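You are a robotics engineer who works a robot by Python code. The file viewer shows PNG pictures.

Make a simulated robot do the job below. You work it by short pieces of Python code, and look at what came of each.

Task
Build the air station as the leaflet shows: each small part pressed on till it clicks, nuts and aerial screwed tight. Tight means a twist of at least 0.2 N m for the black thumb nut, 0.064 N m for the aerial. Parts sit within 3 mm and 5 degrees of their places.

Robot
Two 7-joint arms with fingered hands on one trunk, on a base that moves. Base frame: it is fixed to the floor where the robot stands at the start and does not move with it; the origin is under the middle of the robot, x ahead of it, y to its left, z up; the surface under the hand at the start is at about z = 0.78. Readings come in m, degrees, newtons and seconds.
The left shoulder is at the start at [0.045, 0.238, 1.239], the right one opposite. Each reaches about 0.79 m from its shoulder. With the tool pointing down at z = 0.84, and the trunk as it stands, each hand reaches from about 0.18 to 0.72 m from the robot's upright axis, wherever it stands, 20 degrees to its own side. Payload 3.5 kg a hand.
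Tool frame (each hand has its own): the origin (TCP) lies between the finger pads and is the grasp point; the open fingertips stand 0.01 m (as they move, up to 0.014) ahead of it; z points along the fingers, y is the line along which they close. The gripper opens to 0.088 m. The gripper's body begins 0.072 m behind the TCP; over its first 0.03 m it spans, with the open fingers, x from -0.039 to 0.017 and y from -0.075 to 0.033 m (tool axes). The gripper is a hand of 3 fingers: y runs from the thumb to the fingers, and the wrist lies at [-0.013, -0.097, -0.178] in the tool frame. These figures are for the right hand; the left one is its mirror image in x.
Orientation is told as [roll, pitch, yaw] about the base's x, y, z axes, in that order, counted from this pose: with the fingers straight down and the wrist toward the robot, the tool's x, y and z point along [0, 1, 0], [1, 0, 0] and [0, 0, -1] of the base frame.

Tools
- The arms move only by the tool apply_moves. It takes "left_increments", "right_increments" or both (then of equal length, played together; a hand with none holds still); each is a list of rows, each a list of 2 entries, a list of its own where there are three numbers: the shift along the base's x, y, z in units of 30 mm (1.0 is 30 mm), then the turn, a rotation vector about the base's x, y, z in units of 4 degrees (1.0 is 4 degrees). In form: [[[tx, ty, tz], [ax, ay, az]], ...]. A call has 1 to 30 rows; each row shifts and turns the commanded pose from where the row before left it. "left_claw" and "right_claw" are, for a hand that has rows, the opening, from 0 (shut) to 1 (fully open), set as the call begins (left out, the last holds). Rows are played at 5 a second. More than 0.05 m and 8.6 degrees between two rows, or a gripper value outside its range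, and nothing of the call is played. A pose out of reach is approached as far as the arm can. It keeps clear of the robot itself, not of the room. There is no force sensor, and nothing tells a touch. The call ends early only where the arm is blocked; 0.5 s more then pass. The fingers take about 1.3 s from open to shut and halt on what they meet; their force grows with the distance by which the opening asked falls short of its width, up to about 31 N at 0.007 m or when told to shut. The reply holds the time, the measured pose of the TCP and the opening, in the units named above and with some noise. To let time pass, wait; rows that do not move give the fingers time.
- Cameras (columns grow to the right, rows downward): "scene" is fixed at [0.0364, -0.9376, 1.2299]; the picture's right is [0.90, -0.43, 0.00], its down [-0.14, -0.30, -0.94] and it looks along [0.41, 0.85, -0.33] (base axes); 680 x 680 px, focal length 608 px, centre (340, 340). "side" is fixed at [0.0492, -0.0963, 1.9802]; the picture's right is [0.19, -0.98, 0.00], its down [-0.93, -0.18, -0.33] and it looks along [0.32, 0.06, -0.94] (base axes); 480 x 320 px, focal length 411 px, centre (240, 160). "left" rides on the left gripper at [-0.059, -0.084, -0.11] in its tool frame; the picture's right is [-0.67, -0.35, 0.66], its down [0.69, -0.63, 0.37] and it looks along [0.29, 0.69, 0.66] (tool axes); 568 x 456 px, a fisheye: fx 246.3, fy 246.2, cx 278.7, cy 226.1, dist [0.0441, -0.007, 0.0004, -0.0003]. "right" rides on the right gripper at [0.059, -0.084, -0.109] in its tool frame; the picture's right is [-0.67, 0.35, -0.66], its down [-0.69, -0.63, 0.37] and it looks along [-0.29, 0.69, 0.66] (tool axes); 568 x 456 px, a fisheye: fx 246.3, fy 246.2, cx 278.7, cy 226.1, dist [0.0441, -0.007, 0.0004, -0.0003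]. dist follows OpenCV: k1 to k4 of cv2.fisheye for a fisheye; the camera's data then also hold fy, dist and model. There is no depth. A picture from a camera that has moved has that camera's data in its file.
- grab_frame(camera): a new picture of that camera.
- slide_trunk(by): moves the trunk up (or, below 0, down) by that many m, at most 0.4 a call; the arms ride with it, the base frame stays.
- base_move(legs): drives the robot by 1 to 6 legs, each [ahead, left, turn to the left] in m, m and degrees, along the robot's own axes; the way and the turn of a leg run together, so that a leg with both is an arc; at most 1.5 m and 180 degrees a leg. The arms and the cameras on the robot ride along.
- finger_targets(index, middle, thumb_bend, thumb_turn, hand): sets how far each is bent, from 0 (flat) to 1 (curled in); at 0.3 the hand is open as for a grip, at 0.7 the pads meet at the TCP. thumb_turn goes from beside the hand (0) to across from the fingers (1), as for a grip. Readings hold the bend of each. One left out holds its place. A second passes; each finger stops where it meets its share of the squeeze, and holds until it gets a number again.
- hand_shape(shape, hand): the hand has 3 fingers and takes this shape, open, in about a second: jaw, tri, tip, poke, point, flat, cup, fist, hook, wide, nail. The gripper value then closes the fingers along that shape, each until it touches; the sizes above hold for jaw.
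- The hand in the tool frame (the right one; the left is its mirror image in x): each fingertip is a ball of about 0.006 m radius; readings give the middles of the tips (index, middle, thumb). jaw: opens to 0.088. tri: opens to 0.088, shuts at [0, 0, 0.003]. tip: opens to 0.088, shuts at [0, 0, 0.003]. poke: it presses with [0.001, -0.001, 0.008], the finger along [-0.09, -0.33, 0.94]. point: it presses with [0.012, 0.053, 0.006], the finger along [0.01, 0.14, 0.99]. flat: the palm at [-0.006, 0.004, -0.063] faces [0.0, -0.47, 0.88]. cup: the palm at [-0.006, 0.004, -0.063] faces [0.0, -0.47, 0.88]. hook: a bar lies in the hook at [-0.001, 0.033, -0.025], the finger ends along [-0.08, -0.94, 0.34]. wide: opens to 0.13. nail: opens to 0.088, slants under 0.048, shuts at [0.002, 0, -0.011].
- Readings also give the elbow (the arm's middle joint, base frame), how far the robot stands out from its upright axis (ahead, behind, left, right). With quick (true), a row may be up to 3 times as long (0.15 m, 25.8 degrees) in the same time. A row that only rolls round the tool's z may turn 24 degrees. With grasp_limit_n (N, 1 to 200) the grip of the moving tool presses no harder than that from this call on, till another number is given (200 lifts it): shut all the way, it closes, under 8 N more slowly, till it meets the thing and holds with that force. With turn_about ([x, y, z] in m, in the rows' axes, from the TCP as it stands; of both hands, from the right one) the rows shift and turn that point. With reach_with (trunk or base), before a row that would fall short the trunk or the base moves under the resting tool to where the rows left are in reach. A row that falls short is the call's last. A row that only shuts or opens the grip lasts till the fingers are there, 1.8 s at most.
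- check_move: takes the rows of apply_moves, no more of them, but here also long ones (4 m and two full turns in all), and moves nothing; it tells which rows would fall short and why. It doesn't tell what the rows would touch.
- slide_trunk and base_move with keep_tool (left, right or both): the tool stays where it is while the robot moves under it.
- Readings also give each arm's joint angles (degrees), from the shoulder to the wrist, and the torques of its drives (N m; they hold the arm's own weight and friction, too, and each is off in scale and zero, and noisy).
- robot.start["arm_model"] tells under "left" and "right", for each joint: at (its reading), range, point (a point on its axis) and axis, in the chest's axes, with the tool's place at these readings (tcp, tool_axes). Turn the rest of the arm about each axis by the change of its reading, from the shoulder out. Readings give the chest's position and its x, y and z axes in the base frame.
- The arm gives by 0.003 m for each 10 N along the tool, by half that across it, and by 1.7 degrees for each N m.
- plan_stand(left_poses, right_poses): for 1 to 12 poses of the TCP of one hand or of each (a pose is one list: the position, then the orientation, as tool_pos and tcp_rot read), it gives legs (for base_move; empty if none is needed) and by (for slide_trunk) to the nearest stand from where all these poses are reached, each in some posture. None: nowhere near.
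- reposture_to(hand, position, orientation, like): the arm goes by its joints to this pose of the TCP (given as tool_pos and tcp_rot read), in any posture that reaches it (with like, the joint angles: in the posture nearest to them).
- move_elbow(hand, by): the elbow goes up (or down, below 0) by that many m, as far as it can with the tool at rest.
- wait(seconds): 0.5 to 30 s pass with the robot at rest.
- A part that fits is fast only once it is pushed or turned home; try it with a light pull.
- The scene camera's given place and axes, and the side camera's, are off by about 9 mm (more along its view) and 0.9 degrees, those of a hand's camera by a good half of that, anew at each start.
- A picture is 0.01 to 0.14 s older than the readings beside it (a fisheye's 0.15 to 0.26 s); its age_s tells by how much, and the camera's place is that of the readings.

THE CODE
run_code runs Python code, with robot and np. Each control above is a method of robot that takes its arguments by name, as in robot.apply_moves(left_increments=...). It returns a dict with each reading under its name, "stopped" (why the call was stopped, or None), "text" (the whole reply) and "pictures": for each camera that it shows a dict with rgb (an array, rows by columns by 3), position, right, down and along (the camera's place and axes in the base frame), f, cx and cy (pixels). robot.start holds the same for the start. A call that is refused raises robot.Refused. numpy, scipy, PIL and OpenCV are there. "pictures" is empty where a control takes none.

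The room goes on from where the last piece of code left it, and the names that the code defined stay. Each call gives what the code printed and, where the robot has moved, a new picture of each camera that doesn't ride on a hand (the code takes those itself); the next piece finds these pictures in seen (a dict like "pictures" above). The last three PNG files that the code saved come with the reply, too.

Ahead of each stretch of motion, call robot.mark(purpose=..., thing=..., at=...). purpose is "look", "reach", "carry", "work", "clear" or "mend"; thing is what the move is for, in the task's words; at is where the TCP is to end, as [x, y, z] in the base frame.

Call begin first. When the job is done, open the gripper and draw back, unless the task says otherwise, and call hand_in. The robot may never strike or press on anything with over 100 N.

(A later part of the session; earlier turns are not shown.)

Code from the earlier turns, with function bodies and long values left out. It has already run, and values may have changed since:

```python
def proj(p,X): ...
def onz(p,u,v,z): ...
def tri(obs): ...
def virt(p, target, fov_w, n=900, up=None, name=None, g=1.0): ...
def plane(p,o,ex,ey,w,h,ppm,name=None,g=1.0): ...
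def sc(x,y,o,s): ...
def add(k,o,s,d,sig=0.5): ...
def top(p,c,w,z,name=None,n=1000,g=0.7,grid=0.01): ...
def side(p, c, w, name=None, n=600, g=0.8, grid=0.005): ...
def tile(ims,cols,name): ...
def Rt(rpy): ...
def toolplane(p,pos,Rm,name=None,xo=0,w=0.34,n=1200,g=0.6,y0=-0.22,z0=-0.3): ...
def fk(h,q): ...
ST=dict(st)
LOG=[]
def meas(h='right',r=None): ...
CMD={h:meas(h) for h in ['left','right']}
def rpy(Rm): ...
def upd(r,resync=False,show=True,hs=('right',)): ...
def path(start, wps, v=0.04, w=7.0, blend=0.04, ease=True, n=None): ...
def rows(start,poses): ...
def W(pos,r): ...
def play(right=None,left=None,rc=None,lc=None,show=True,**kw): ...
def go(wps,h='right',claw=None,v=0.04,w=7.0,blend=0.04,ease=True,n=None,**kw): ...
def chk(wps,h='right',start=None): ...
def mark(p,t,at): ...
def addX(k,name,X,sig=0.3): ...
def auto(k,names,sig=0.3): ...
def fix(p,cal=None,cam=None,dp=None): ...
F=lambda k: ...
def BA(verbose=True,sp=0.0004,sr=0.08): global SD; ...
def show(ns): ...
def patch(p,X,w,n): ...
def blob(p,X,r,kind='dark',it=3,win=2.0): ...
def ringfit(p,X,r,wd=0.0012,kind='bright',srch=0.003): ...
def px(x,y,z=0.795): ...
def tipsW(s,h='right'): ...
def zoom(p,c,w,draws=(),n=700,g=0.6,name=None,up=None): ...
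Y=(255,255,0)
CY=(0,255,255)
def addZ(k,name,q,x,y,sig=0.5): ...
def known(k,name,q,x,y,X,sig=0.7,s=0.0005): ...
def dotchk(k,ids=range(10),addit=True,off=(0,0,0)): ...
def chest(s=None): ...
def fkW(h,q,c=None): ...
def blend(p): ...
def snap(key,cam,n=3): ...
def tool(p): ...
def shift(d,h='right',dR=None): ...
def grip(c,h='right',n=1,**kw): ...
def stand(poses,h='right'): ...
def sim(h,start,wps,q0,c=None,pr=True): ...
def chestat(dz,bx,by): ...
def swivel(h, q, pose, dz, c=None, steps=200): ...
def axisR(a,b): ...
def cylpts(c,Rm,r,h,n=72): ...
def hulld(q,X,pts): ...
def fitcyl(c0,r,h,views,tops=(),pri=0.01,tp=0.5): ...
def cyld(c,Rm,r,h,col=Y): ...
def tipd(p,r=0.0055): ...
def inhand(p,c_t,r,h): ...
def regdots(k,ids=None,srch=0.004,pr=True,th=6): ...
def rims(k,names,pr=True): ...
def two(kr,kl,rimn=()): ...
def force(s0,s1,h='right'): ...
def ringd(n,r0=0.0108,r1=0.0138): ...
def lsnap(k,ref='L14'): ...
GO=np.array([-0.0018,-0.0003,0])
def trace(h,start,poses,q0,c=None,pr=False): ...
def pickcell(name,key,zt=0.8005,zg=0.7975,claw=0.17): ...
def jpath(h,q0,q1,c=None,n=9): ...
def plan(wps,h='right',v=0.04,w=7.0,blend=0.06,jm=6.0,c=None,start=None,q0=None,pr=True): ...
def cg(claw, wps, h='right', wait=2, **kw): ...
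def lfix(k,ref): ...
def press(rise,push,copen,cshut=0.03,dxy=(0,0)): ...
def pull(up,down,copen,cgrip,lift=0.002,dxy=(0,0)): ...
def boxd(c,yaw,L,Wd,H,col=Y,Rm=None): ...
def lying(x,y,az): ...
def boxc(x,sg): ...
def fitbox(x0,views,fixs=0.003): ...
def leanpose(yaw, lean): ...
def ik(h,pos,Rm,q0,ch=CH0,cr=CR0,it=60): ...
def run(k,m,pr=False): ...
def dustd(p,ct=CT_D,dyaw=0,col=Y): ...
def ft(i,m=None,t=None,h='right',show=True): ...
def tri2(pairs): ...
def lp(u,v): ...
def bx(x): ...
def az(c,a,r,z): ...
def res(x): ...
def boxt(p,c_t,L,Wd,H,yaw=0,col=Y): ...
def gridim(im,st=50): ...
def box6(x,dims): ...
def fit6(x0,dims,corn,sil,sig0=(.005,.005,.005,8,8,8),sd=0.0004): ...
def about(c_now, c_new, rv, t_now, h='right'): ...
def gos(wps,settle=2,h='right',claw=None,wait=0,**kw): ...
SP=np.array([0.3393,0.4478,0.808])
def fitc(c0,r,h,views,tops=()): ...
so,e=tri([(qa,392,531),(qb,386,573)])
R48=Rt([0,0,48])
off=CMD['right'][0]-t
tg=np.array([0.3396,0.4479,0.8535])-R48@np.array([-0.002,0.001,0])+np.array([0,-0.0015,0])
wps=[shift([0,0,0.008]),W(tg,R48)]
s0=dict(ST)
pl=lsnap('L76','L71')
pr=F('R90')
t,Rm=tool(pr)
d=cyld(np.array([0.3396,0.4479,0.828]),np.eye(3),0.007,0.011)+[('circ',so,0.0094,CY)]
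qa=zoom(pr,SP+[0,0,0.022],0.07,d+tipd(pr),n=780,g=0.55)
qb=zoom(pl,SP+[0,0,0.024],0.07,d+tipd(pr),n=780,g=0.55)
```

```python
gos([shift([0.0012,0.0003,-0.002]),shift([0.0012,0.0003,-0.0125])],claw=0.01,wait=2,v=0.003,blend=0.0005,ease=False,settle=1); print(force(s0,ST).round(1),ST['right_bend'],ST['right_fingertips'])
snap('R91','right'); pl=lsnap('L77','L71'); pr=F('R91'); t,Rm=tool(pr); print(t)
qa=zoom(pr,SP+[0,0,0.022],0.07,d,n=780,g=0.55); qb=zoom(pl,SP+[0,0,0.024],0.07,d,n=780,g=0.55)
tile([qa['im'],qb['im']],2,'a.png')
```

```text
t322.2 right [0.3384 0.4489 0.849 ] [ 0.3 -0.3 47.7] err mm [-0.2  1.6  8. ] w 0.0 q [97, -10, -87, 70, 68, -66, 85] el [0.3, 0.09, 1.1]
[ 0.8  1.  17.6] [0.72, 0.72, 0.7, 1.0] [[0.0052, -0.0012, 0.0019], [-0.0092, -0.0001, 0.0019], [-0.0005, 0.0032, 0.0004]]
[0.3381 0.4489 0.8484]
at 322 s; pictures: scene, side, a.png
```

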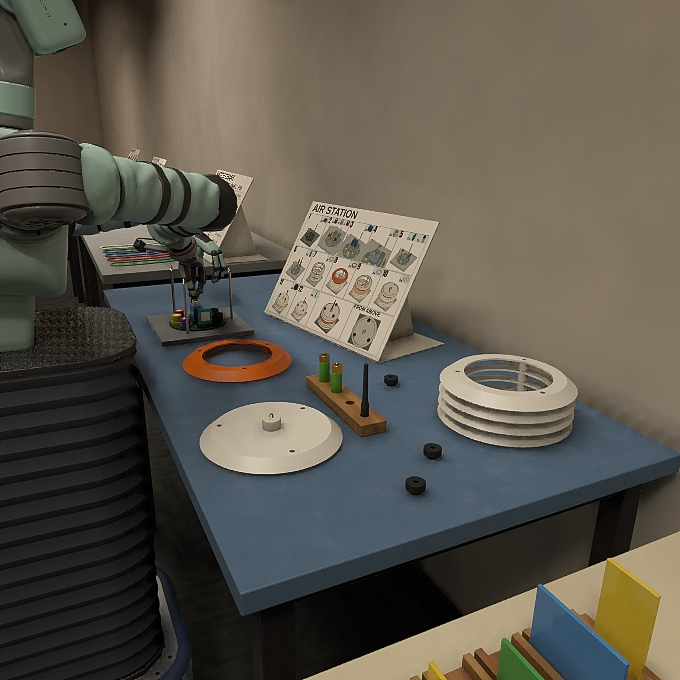

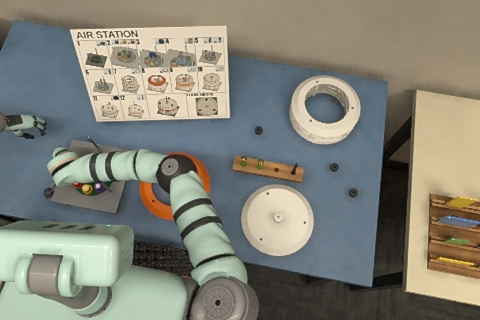

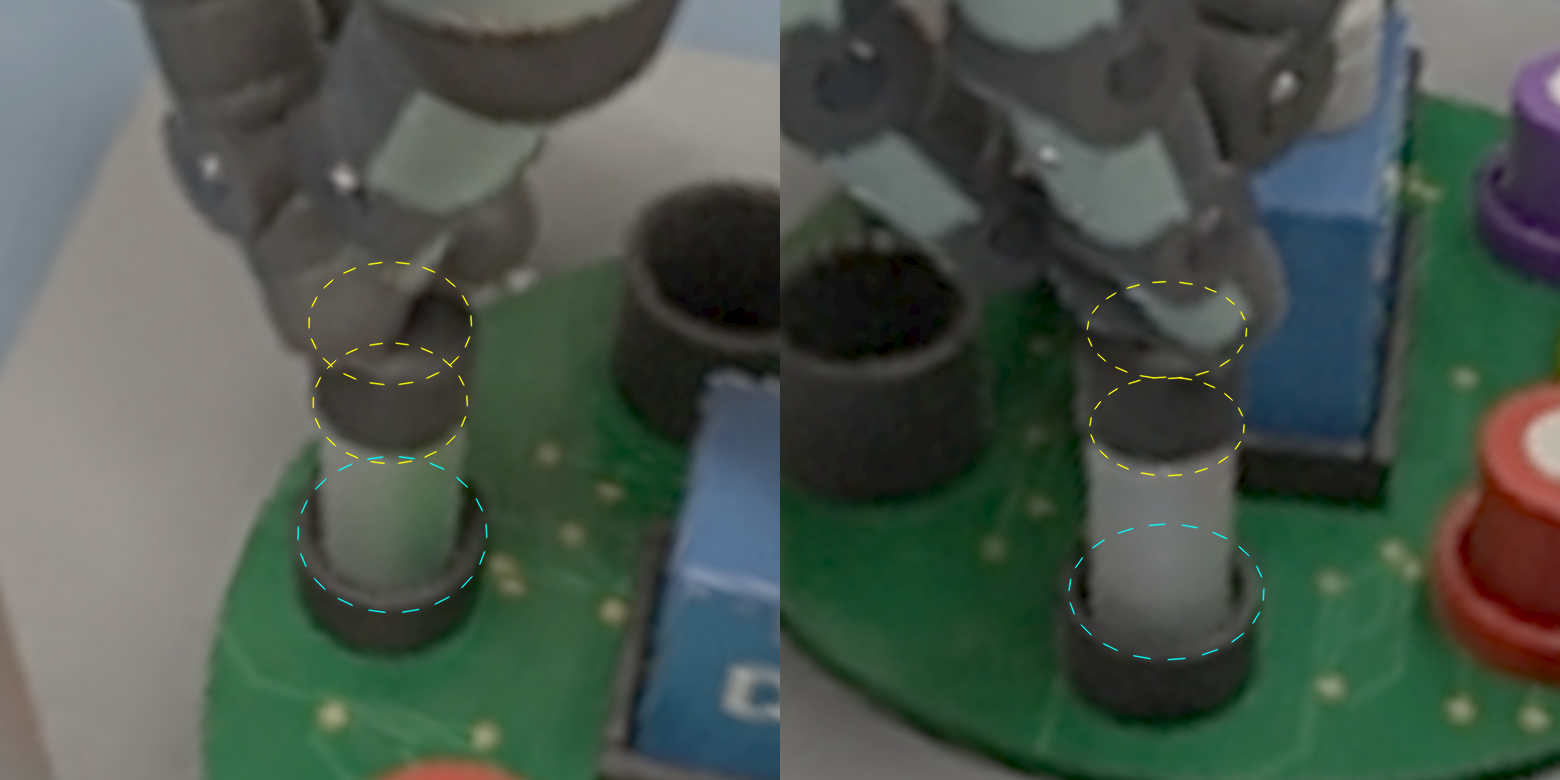

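```python
go([shift([0,0,0.0115])],v=0.007,ease=False,show=False)
gos([shift([0.0003,0.0003,-0.0145])],claw=0.2,wait=2,v=0.008,ease=False,settle=0); s0=dict(ST); snap('Lp1','left',2)
grip(0.105,show=False); snap('Lp2','left',2); print('grip',force(s0,ST).round(1),ST['right_bend'])
gos([shift([0,0,0.0022])],v=0.0011,ease=False,settle=1); print('pull',force(s0,ST).round(1),ST['right_bend']); snap('Lp3','left',2)
tile([zoom(lfix(k,'L71'),SP+[0,0,0.024],0.05,d,n=500,g=0.55)['im'] for k in ['Lp1','Lp2','Lp3']],3,'a.png')
```

```text
t325.3 right [0.3397 0.4489 0.8374] [ 0.2  0.  47.7] err mm [ 0.8  1.3 -0.6] w 0.0167 q [96, -10, -88, 69, 67, -66, 84] el [0.3, 0.09, 1.09]
grip [-0.7 -0.5  0.2] [0.67, 0.67, 0.65, 1.0]
t327.3 right [0.3389 0.4475 0.8396] [ 0.3  0.  47.7] err mm [-0.  -0.1 -0.6] w 0.0097 q [96, -10, -87, 70, 67, -66, 85] el [0.3, 0.09, 1.1]
pull [-1.1 -0.4  0.1] [0.66, 0.66, 0.66, 1.0]
at 327 s; pictures: scene, side, a.png
```

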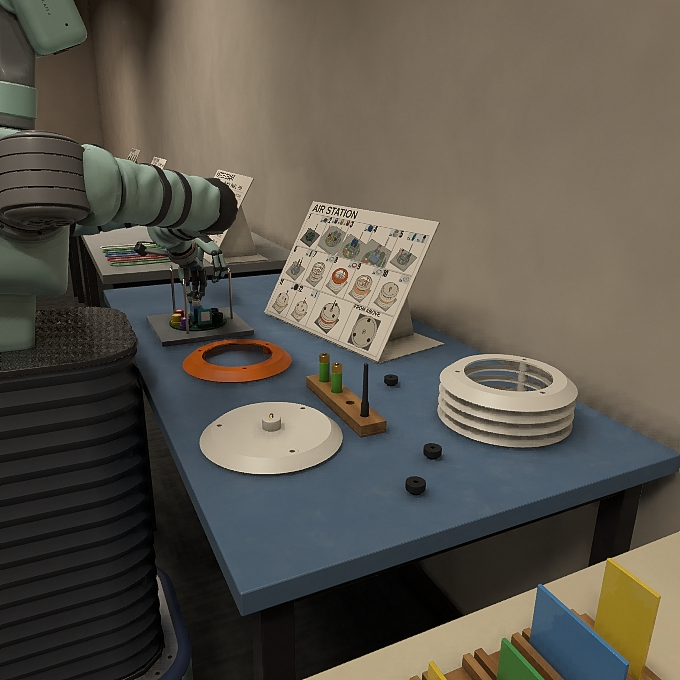

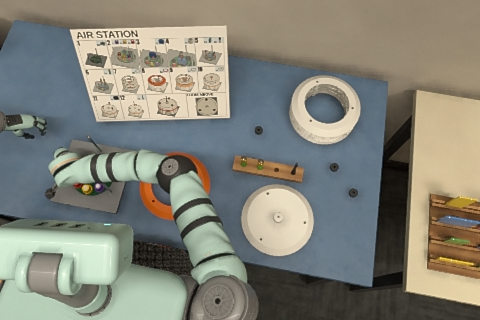

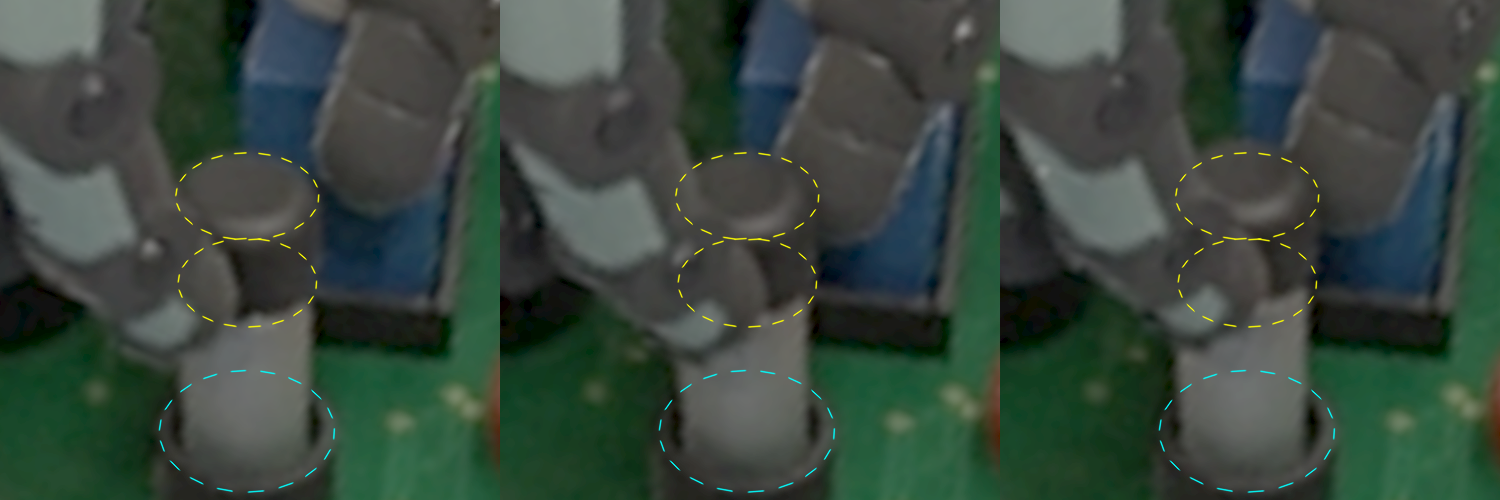

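```python
key=[k for k in LOG[-1] if 'pos' in k and 'right' in k][0]; print(key)
for s in LOG:
    p_=np.array(s[key])
    if s['time']<190 and np.linalg.norm(p_[:2]-[0.30,0.41])<0.05 and p_[2]<0.87: print('%.1f'%s['time'],p_.round(4),s['right_gripper_width'])
```

```text
right_tool_pos
47.3 [0.2891 0.4035 0.8243] 0.0113
48.2 [0.2877 0.4026 0.815 ] 0.0112
48.7 [0.2885 0.4018 0.8138] 0.0118
49.4 [0.2898 0.4028 0.8116] 0.0126
50.2 [0.2883 0.4045 0.8161] 0.0113
51.1 [0.2884 0.4027 0.821 ] 0.0113
52.0 [0.2887 0.4031 0.8159] 0.0113
53.3 [0.2886 0.4029 0.8149] 0.0263
54.1 [0.2884 0.4026 0.8296] 0.0258
55.6 [0.2884 0.4027 0.8295] 0.0051
56.9 [0.2887 0.4023 0.8283] 0.0025
57.8 [0.2875 0.4018 0.8317] 0.0016
58.8 [0.2878 0.4018 0.8315] 0.0269
59.7 [0.2887 0.4027 0.8159] 0.0269
60.8 [0.2885 0.4027 0.8159] 0.0149
61.5 [0.2892 0.4019 0.8196] 0.0139
62.9 [0.2881 0.4017 0.8189] 0.0326
85.8 [0.3005 0.4347 0.8226] 0.0141
86.7 [0.3    0.434  0.8176] 0.0147
88.7 [0.3016 0.4344 0.832 ] 0.0294
91.6 [0.3029 0.4352 0.8274] 0.0023
93.1 [0.3022 0.434  0.8317] 0.0034
95.2 [0.303  0.4351 0.8165] 0.0274
98.0 [0.3016 0.4342 0.8195] 0.0151
98.6 [0.301  0.4346 0.8238] 0.0157
99.5 [0.3012 0.4335 0.8173] 0.0146
101.6 [0.3006 0.4339 0.8311] 0.0263
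103.7 [0.3006 0.4346 0.827 ] 0.0037
104.6 [0.2981 0.4346 0.8321] 0.0042
106.2 [0.3003 0.4368 0.8163] 0.0285
107.3 [0.3    0.437  0.8161] 0.0167
108.2 [0.3007 0.4346 0.8172] 0.0149
150.2 [0.3005 0.3686 0.8214] 0.0138
150.7 [0.2989 0.3708 0.8229] 0.0138
151.3 [0.2996 0.3713 0.8169] 0.0138
153.3 [0.3004 0.3716 0.8307] 0.0274
155.8 [0.3009 0.3722 0.8272] 0.003
156.7 [0.2994 0.3705 0.8336] 0.0038
158.5 [0.2984 0.3704 0.8169] 0.0268
159.4 [0.2986 0.3707 0.8171] 0.0173
160.3 [0.2981 0.3714 0.8185] 0.0173
186.9 [0.3368 0.4022 0.8386] 0.0193
188.0 [0.3357 0.4008 0.8314] 0.0193
189.5 [0.3352 0.4033 0.8249] 0.0173
at 327 s; pictures: none, as the robot has not moved
```

```python
mark('work','probe',CMD['right'][0]+[0,0,0.008])
gos([shift([0,0,0.0085])],v=0.004,ease=False,settle=2)
snap('R92','right'); pl=lsnap('L78','L71'); pr=F('R92'); t,Rm=tool(pr); print(t,ST['right_bend'])
d2=cyld(np.array([0.3396,0.4479,0.8090]),np.eye(3),0.0066,0.029)+[('circ',so,0.0094,CY)]
qa=zoom(pr,SP+[0,0,0.012],0.06,d2,n=780,g=0.6); qb=zoom(pl,SP+[0,0,0.014],0.06,d2,n=780,g=0.6)
tile([qa['im'],qb['im']],2,'a.png')
```

```text
t328.7 right [0.338  0.4486 0.8488] [ 0.2  0.  47.7] err mm [-0.9  1.   0.1] w 0.0103 q [98, -10, -88, 70, 68, -66, 85] el [0.3, 0.09, 1.1]
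[0.3378 0.4485 0.849 ] [0.67, 0.67, 0.65, 1.0]
at 329 s; pictures: scene, side, a.png
```

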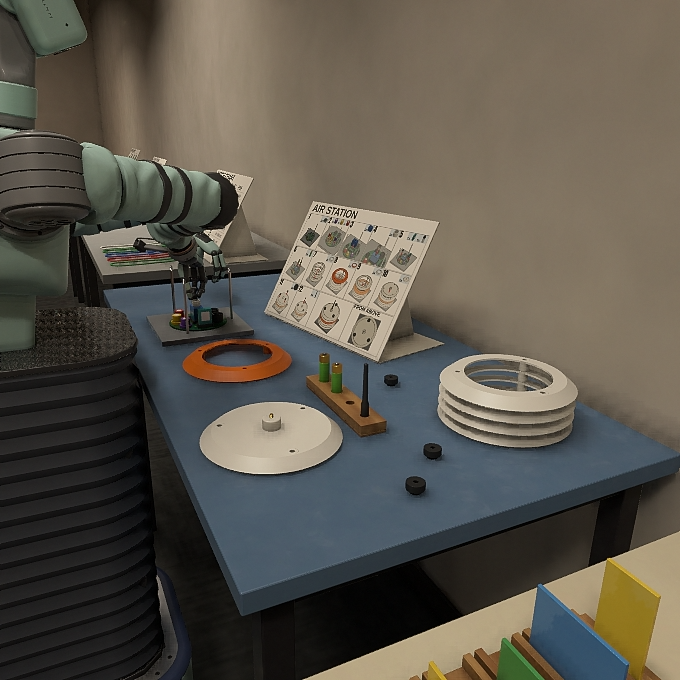

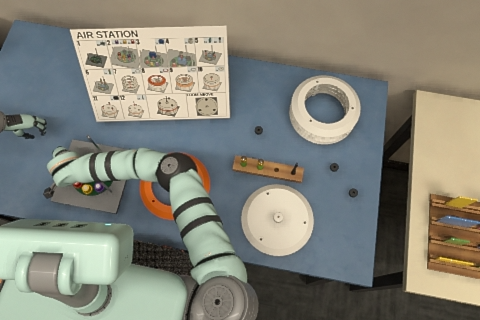

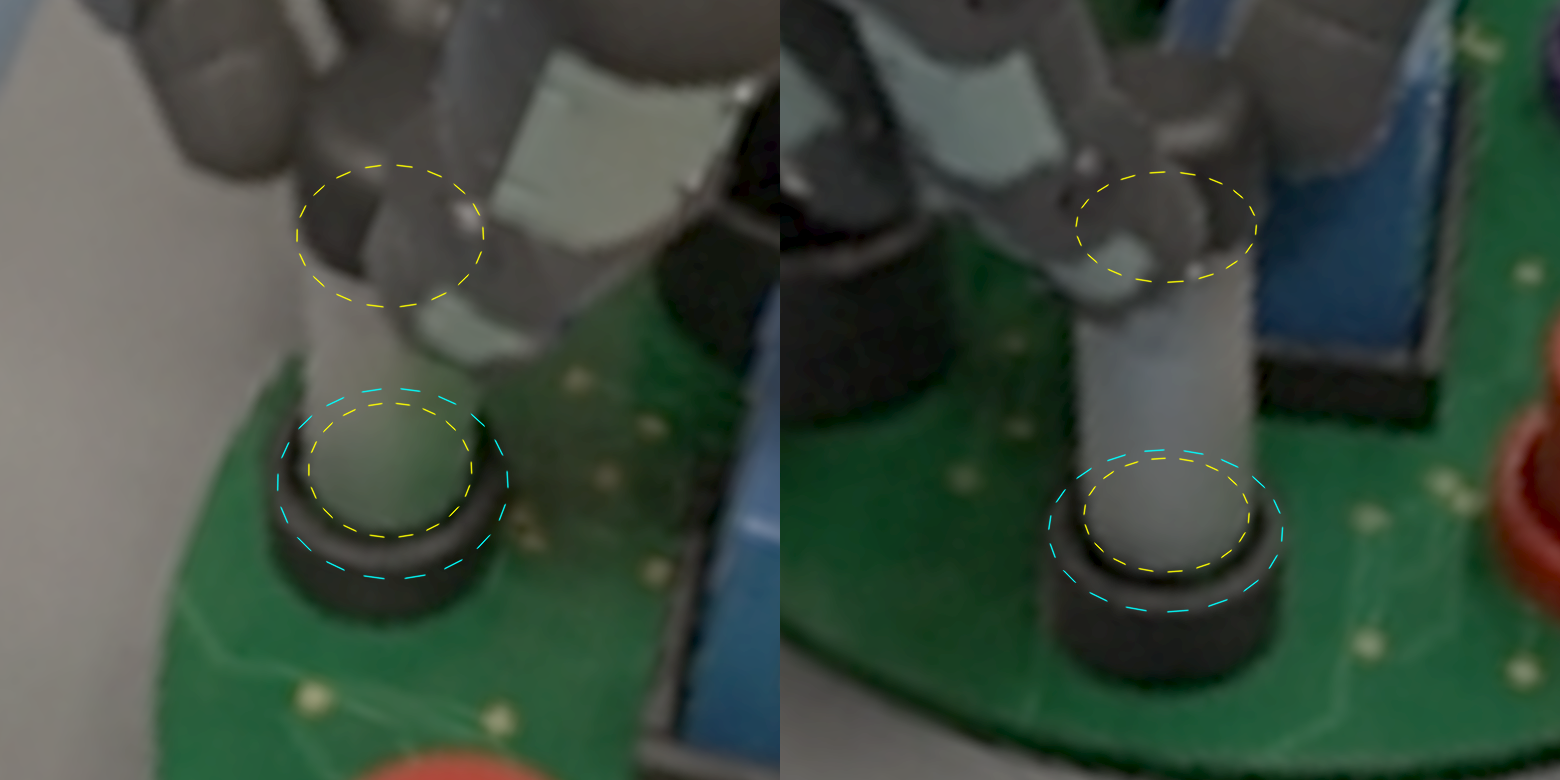

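```python
gos([shift([0.0002,0.0002,-0.0092])],v=0.003,ease=False,settle=0)
gos([shift([-0.0005,-0.0003,0.014])],claw=0.2,wait=1,v=0.008,ease=False,settle=1); s0=dict(ST); snap('Lp0','left',2)
gos([shift([0,0,-0.013])],claw=0.015,wait=2,v=0.003,ease=False,settle=1); print('press',force(s0,ST).round(1),ST['right_bend']); snap('La','left',2)
tile([zoom(lfix(k,'L71'),SP+[0,0,0.024],0.05,d,n=500,g=0.55)['im'] for k in ['Lp0','La']],2,'a.png')
```

```text
t330.0 right [0.3382 0.448  0.8398] [ 0.2  0.  47.7] err mm [-0.9  0.2  0.3] w 0.0098 q [97, -10, -88, 69, 68, -65, 85] el [0.3, 0.09, 1.09]
t331.5 right [0.3367 0.449  0.8534] [ 0.2 -0.1 47.6] err mm [-1.9  1.5 -0.1] w 0.017 q [98, -10, -87, 71, 69, -67, 85] el [0.3, 0.09, 1.1]
t333.9 right [0.3392 0.4484 0.846 ] [ 0.  -0.3 47.7] err mm [0.6 0.9 5.5] w 0.0 q [97, -10, -87, 70, 68, -66, 85] el [0.3, 0.09, 1.1]
press [ 2.2 -1.1 12.6] [0.74, 0.72, 0.76, 1.0]
at 334 s; pictures: scene, side, a.png
```

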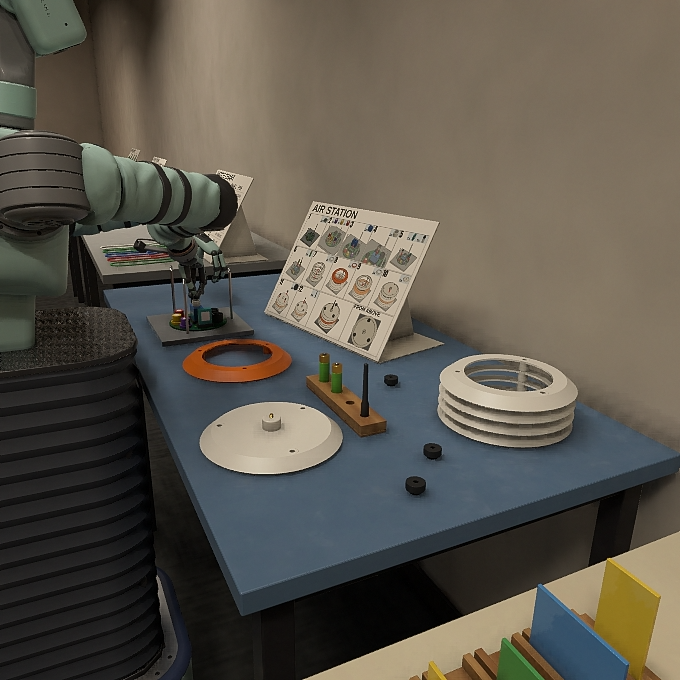

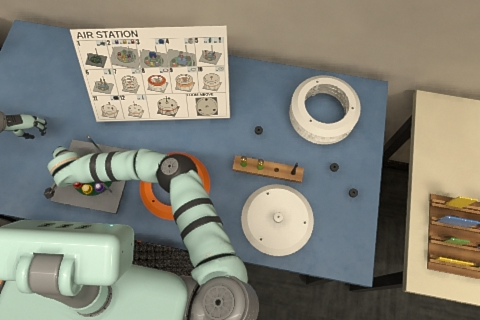

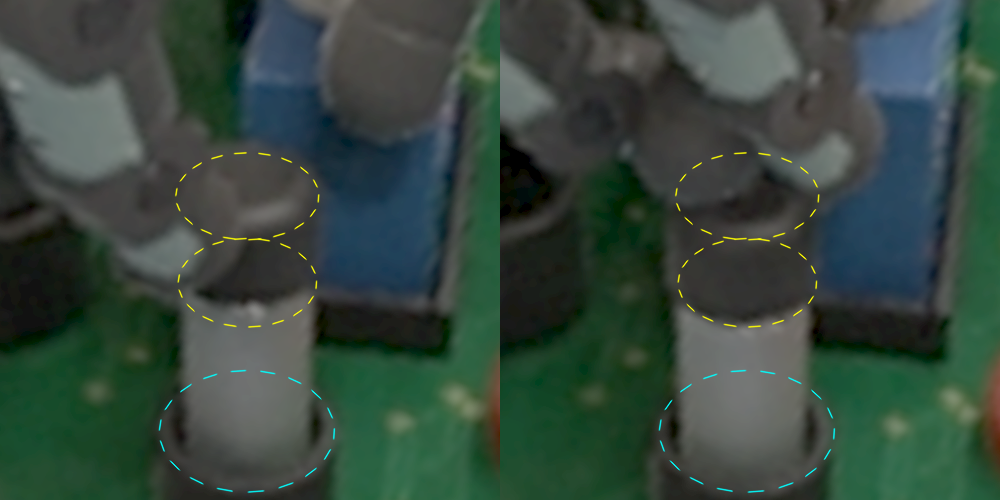

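```python
go([shift([0,0,0.012])],v=0.007,ease=False,show=False)
gos([shift([0.0005,0.0003,-0.015])],claw=0.2,wait=2,v=0.008,ease=False,settle=0); s0=dict(ST); snap('Lp1','left',2)
grip(0.105,show=False); snap('Lp2','left',2); print('grip',force(s0,ST).round(1),ST['right_bend'])
gos([shift([0,0,0.0025])],v=0.0012,ease=False,settle=1); print('pull',force(s0,ST).round(1),ST['right_bend']); snap('Lp3','left',2)
tile([zoom(lfix(k,'L71'),SP+[0,0,0.024],0.05,d,n=500,g=0.55)['im'] for k in ['Lp1','Lp2','Lp3']],3,'a.png')
```

```text
t336.8 right [0.3382 0.4494 0.8376] [ 0.1  0.  47.6] err mm [-0.9  1.6  0.1] w 0.017 q [96, -11, -88, 69, 67, -65, 85] el [0.3, 0.09, 1.09]
grip [0.4 1.1 1. ] [0.71, 0.65, 0.66, 1.0]
t339.2 right [0.3382 0.4497 0.8411] [ 0.2  0.  47.6] err mm [-0.9  1.9  1.1] w 0.0086 q [96, -11, -88, 69, 67, -66, 85] el [0.3, 0.09, 1.09]
pull [ 0.2  1.5 -1.1] [0.69, 0.65, 0.66, 1.0]
at 339 s; pictures: scene, side, a.png
```

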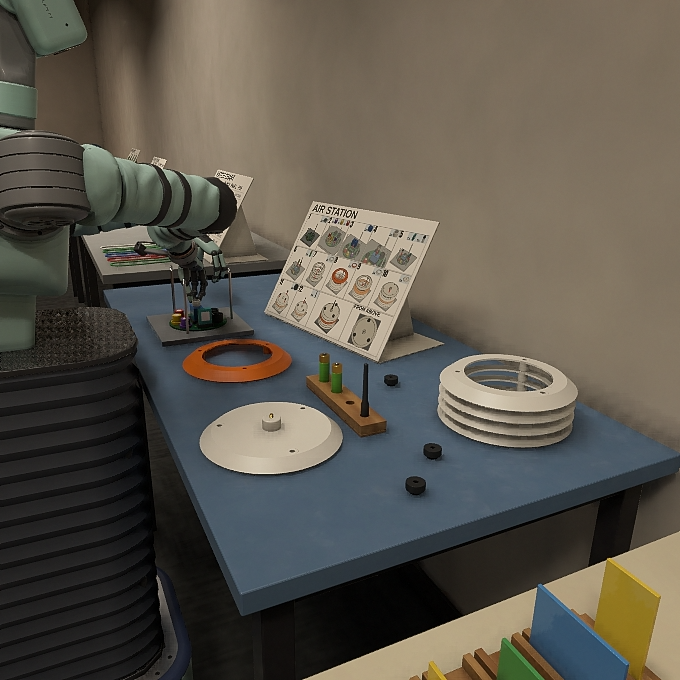

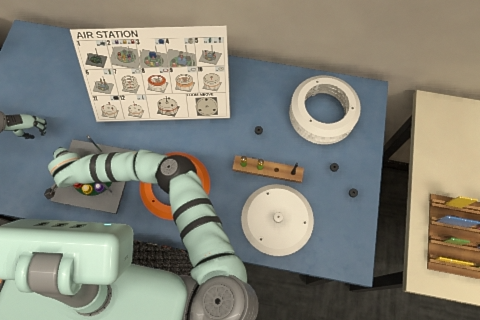

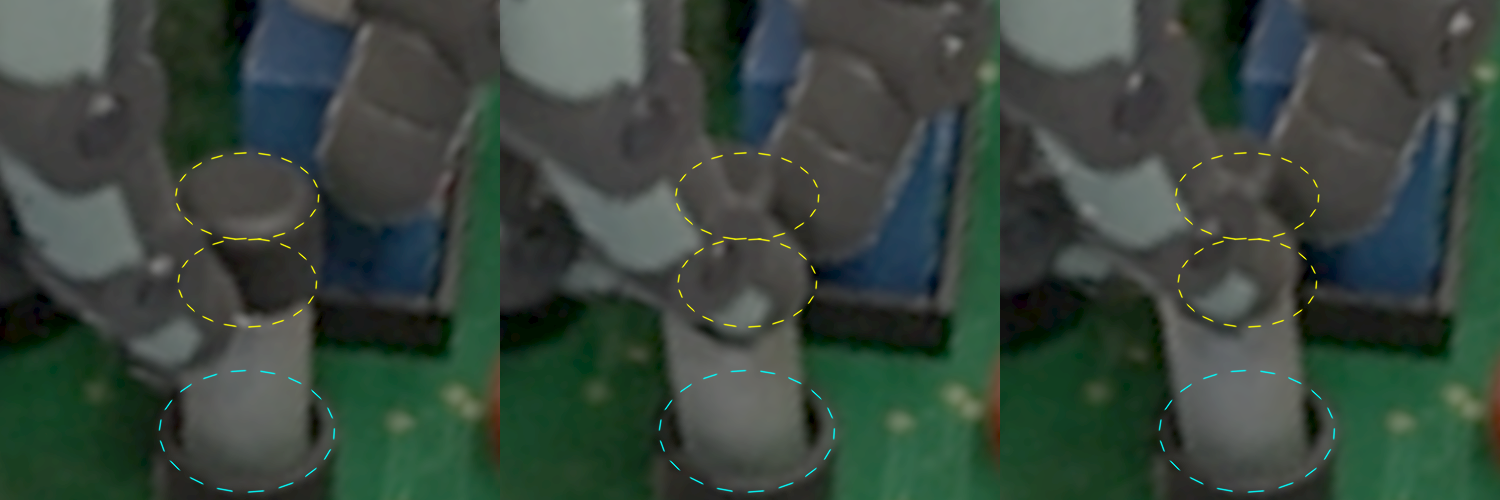

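```python
snap('R93','right'); pl=lsnap('L79','L71'); pr=F('R93'); t,Rm=tool(pr); print(t,ST['right_bend'],ST['right_fingertips'])
qa=zoom(pr,SP+[0,0,0.018],0.07,d,n=780,g=0.55); qb=zoom(pl,SP+[0,0,0.02],0.07,d,n=780,g=0.55)
tile([qa['im'],qb['im']],2,'a.png')
```

```text
[0.3379 0.4494 0.8405] [0.69, 0.65, 0.66, 1.0] [[0.0049, 0.0078, 0.002], [-0.0104, 0.0111, 0.003], [-0.0002, -0.0102, 0.0022]]
at 339 s; pictures: a.png
```

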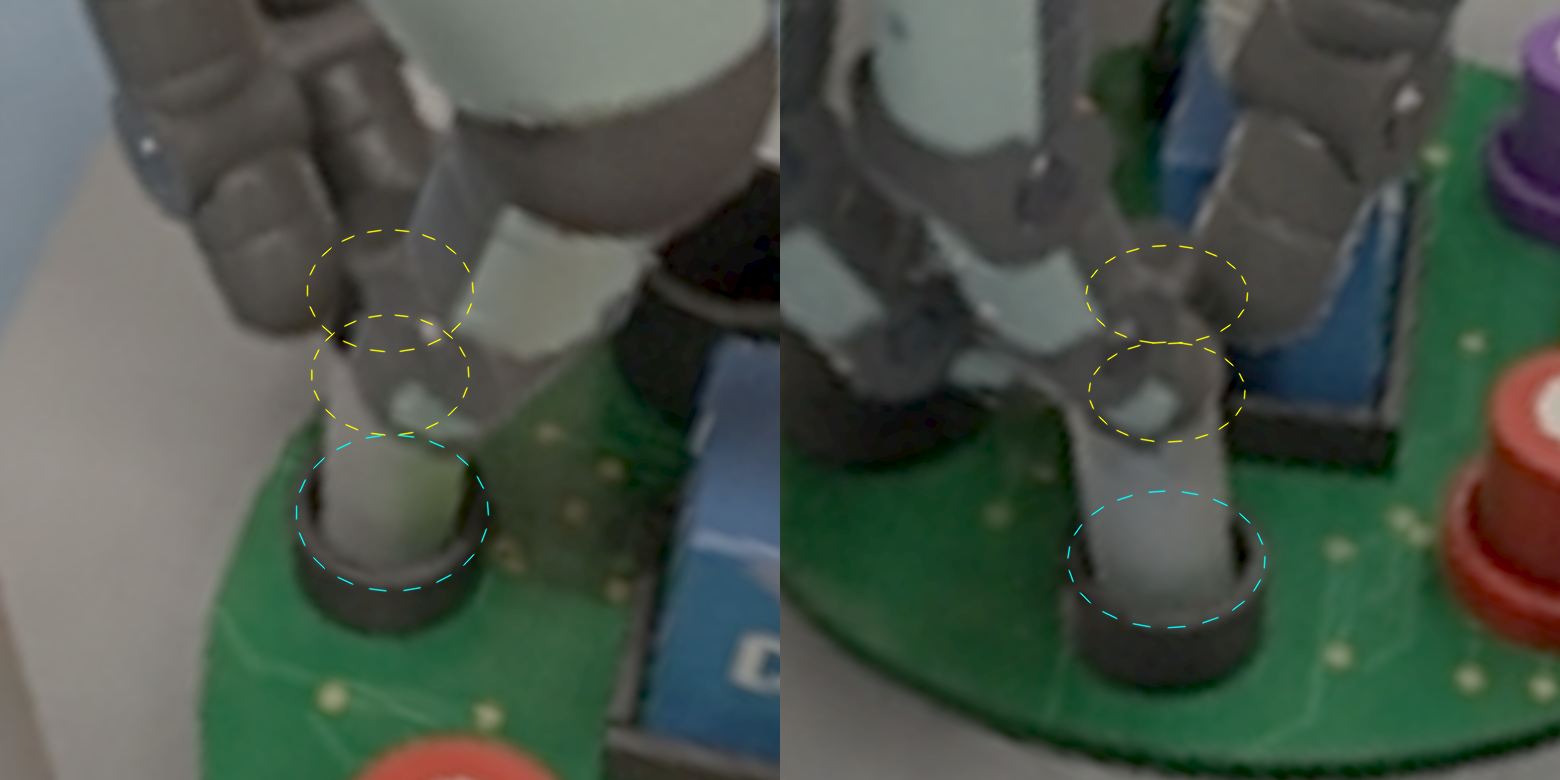

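```python
gos([shift([0,0,0.0055])],v=0.003,ease=False,settle=1); snap('La','left',2)
gos([shift([-0.0005,0,-0.0062])],v=0.003,ease=False,settle=0)
gos([shift([0.0005,-0.0006,0.0145])],claw=0.2,wait=1,v=0.008,ease=False,settle=2); s0=dict(ST); snap('Lp0','left',2)
snap('R94','right'); pr=F('R94'); t,Rm=tool(pr); print(t,t+Rm@np.array([-0.002,0.001,0]))
tile([zoom(lfix(k,'L71'),SP+[0,0,0.024],0.05,d,n=500,g=0.55)['im'] for k in ['La','Lp0']]+[zoom(pr,SP+[0,0,0.024],0.05,d,n=500,g=0.55)['im']],3,'a.png')
```

```text
t340.1 right [0.3381 0.4498 0.8465] [ 0.2  0.  47.6] err mm [-1.  2.  1.] w 0.0099 q [97, -10, -87, 70, 68, -66, 85] el [0.3, 0.09, 1.1]
t341.2 right [0.338  0.4479 0.8385] [ 0.2 -0.1 47.6] err mm [-0.6  0.1 -0.8] w 0.0097 q [96, -10, -88, 70, 67, -66, 85] el [0.3, 0.09, 1.09]
t342.9 right [0.3396 0.4459 0.8531] [ 0.2 -0.1 47.6] err mm [ 0.5 -1.3 -0.7] w 0.0178 q [97, -9, -86, 71, 68, -67, 85] el [0.3, 0.08, 1.1]
[0.3395 0.4466 0.853 ] [0.3416 0.446  0.853 ]
at 343 s; pictures: scene, side, a.png
```

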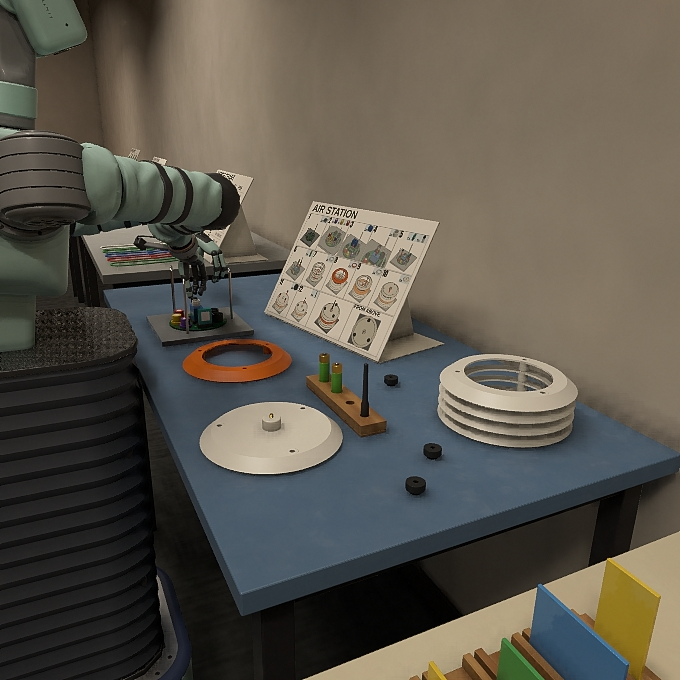

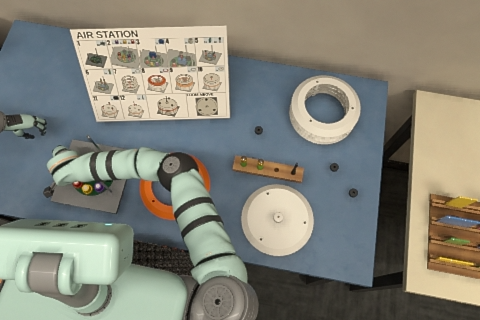

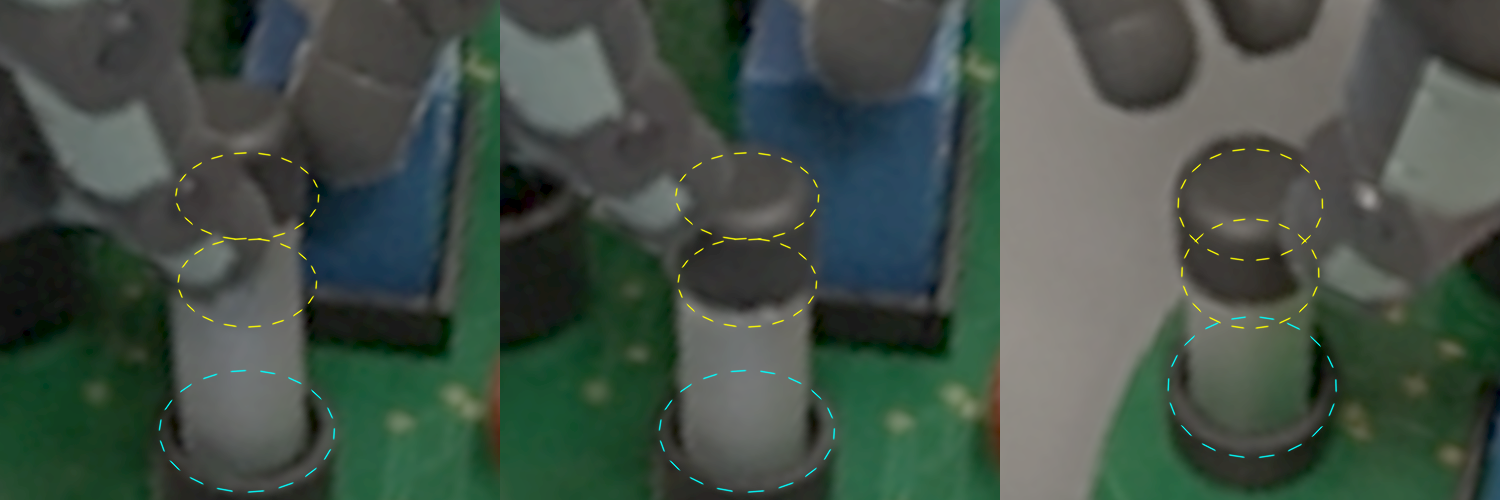

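```python
gos([shift([-0.0012,0.0016,-0.002]),shift([-0.0012,0.0016,-0.0145])],claw=0.02,wait=2,v=0.003,blend=0.0005,ease=False,settle=2); print('press',force(s0,ST).round(1),ST['right_bend']); snap('La','left',2); snap('Ra','right',2)
tile([zoom(lfix(k,'L71'),SP+[0,0,0.024],0.05,d,n=500,g=0.55)['im'] for k in ['Lp0','La']]+[zoom(F('Ra'),SP+[0,0,0.024],0.05,d,n=500,g=0.55)['im']],3,'a.png')
```

```text
t345.9 right [0.338  0.4496 0.8452] [ 0.3 -0.2 47.6] err mm [0.1 0.8 5.9] w 0.0045 q [97, -11, -88, 69, 68, -65, 85] el [0.3, 0.09, 1.1]
press [ 0.7  1.3 12.8] [0.7, 0.69, 0.67, 1.0]
at 346 s; pictures: scene, side, a.png
```

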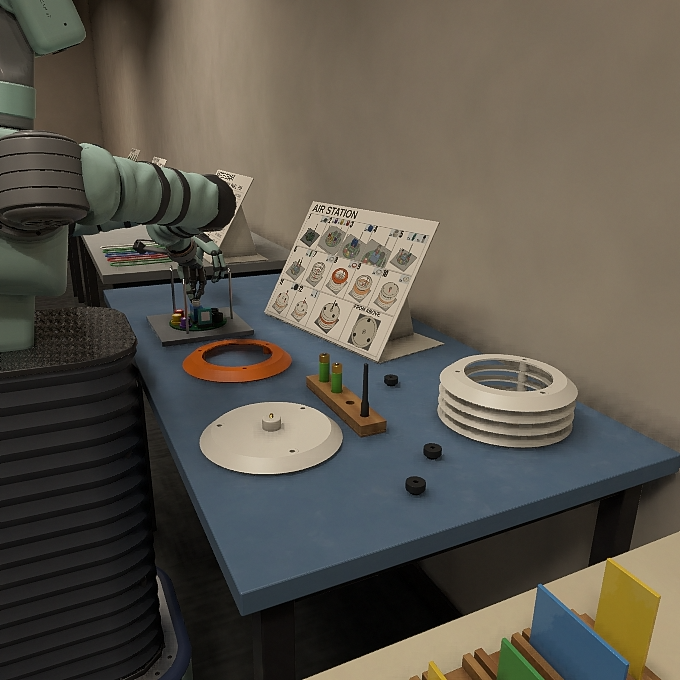

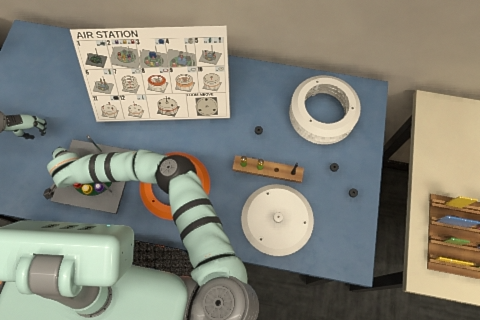

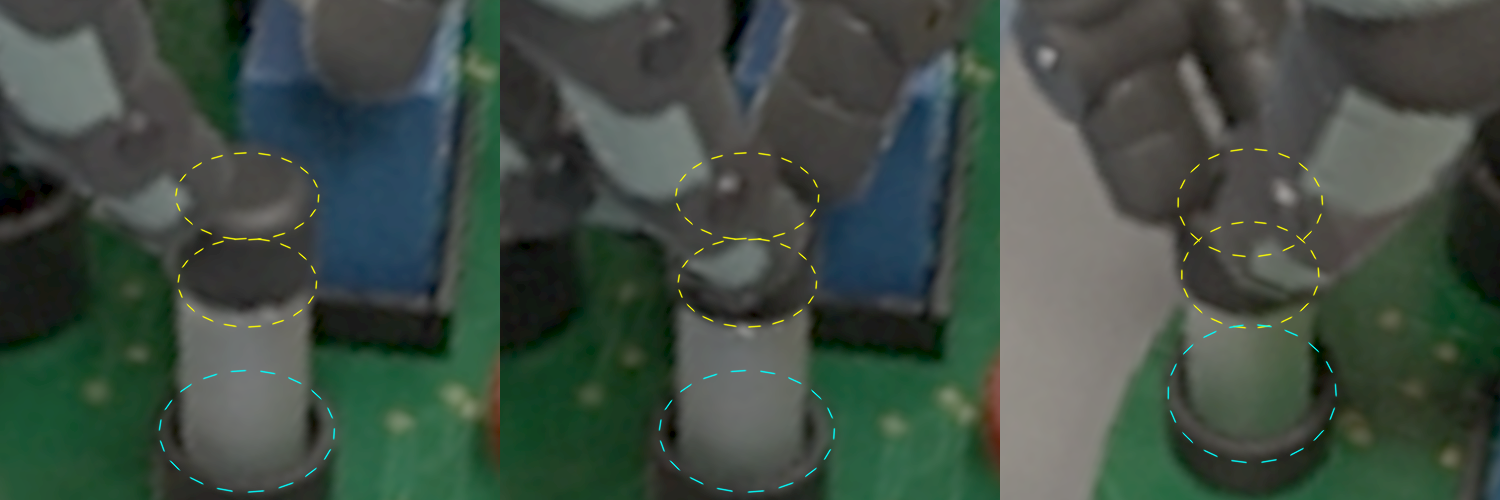

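```python
gos([shift([0,0,-0.003])],v=0.003,ease=False,settle=1); print('press',force(s0,ST).round(1),ST['right_bend']); snap('La','left',2)
go([shift([0,0,0.0145])],v=0.008,ease=False,show=False)
gos([shift([0.0003,-0.0008,-0.0125])],claw=0.19,wait=2,v=0.008,ease=False,settle=1); s0=dict(ST); snap('Lp1','left',2); snap('Ra','right',2)
pr=F('Ra'); t,Rm=tool(pr); print(t,t+Rm@np.array([GO[0],GO[1],0]))
tile([zoom(lfix(k,'L71'),SP+[0,0,0.024],0.05,d,n=500,g=0.55)['im'] for k in ['La','Lp1']]+[zoom(F('Ra'),SP+[0,0,0.024],0.05,d,n=500,g=0.55)['im']],3,'a.png')
```

```text
t346.6 right [0.3384 0.4495 0.8448] [ 0.3 -0.3 47.6] err mm [0.5 0.7 8.5] w 0.0051 q [97, -11, -88, 69, 68, -65, 84] el [0.3, 0.09, 1.1]
press [ 0.6 -1.2 18.3] [0.7, 0.69, 0.67, 1.0]
t349.0 right [0.3378 0.4491 0.8374] [ 0.2  0.  47.6] err mm [-0.4  1.1 -0.9] w 0.0175 q [96, -11, -88, 69, 67, -65, 85] el [0.29, 0.09, 1.09]
[0.3375 0.4491 0.8377] [0.3386 0.4476 0.8377]
at 349 s; pictures: scene, side, a.png
```

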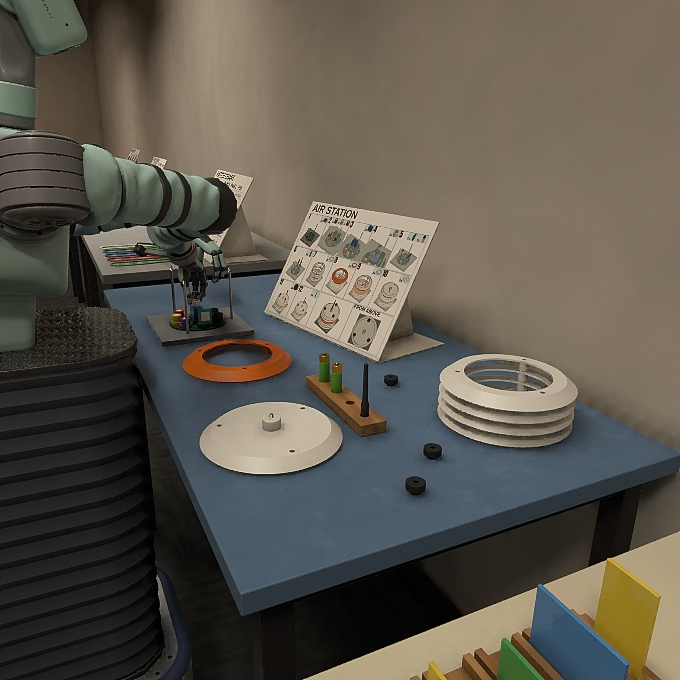

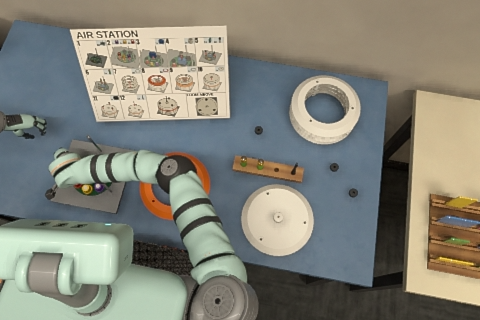

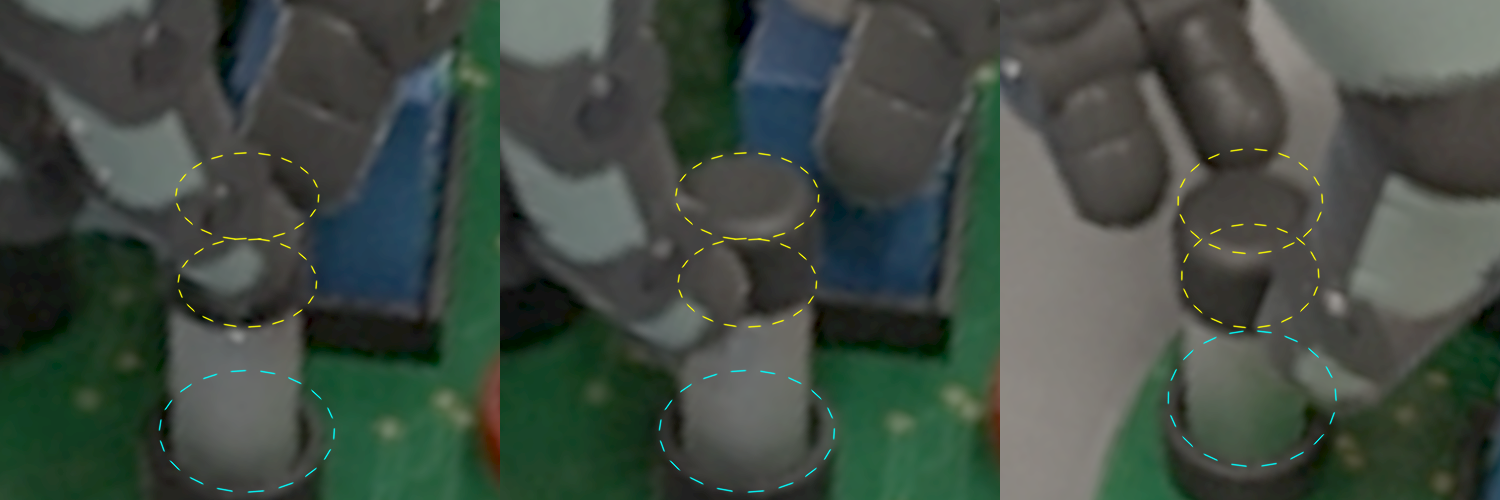

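```python
ft(0.672); snap('Lp2','left',2); print('grip',force(s0,ST).round(1))
gos([shift([0.0004,0,0.0028])],v=0.0014,ease=False,settle=1); print('pull',force(s0,ST).round(1),ST['right_bend']); snap('Lp3','left',2); snap('Rb','right',2)
tile([zoom(lfix(k,'L71'),SP+[0,0,0.024],0.05,d,n=500,g=0.55)['im'] for k in ['Lp2','Lp3']]+[zoom(F('Rb'),SP+[0,0,0.024],0.05,d,n=500,g=0.55)['im']],3,'a.png')
```

```text
t350.3 bend [0.67, 0.67, 0.69, 1.0] [[0.0055, 0.0094, 0.0032], [-0.0102, 0.0091, 0.0032], [0.0001, -0.0094, 0.0034]] 0.006
grip [-1.6 -3.7  3.7]
t351.1 right [0.3366 0.4497 0.8402] [ 0.2  0.  47.6] err mm [-2.   1.7 -0.9] w 0.006 q [96, -11, -88, 69, 67, -66, 85] el [0.3, 0.09, 1.09]
pull [-0.3 -1.  -0. ] [0.67, 0.67, 0.67, 1.0]
at 351 s; pictures: scene, side, a.png
```

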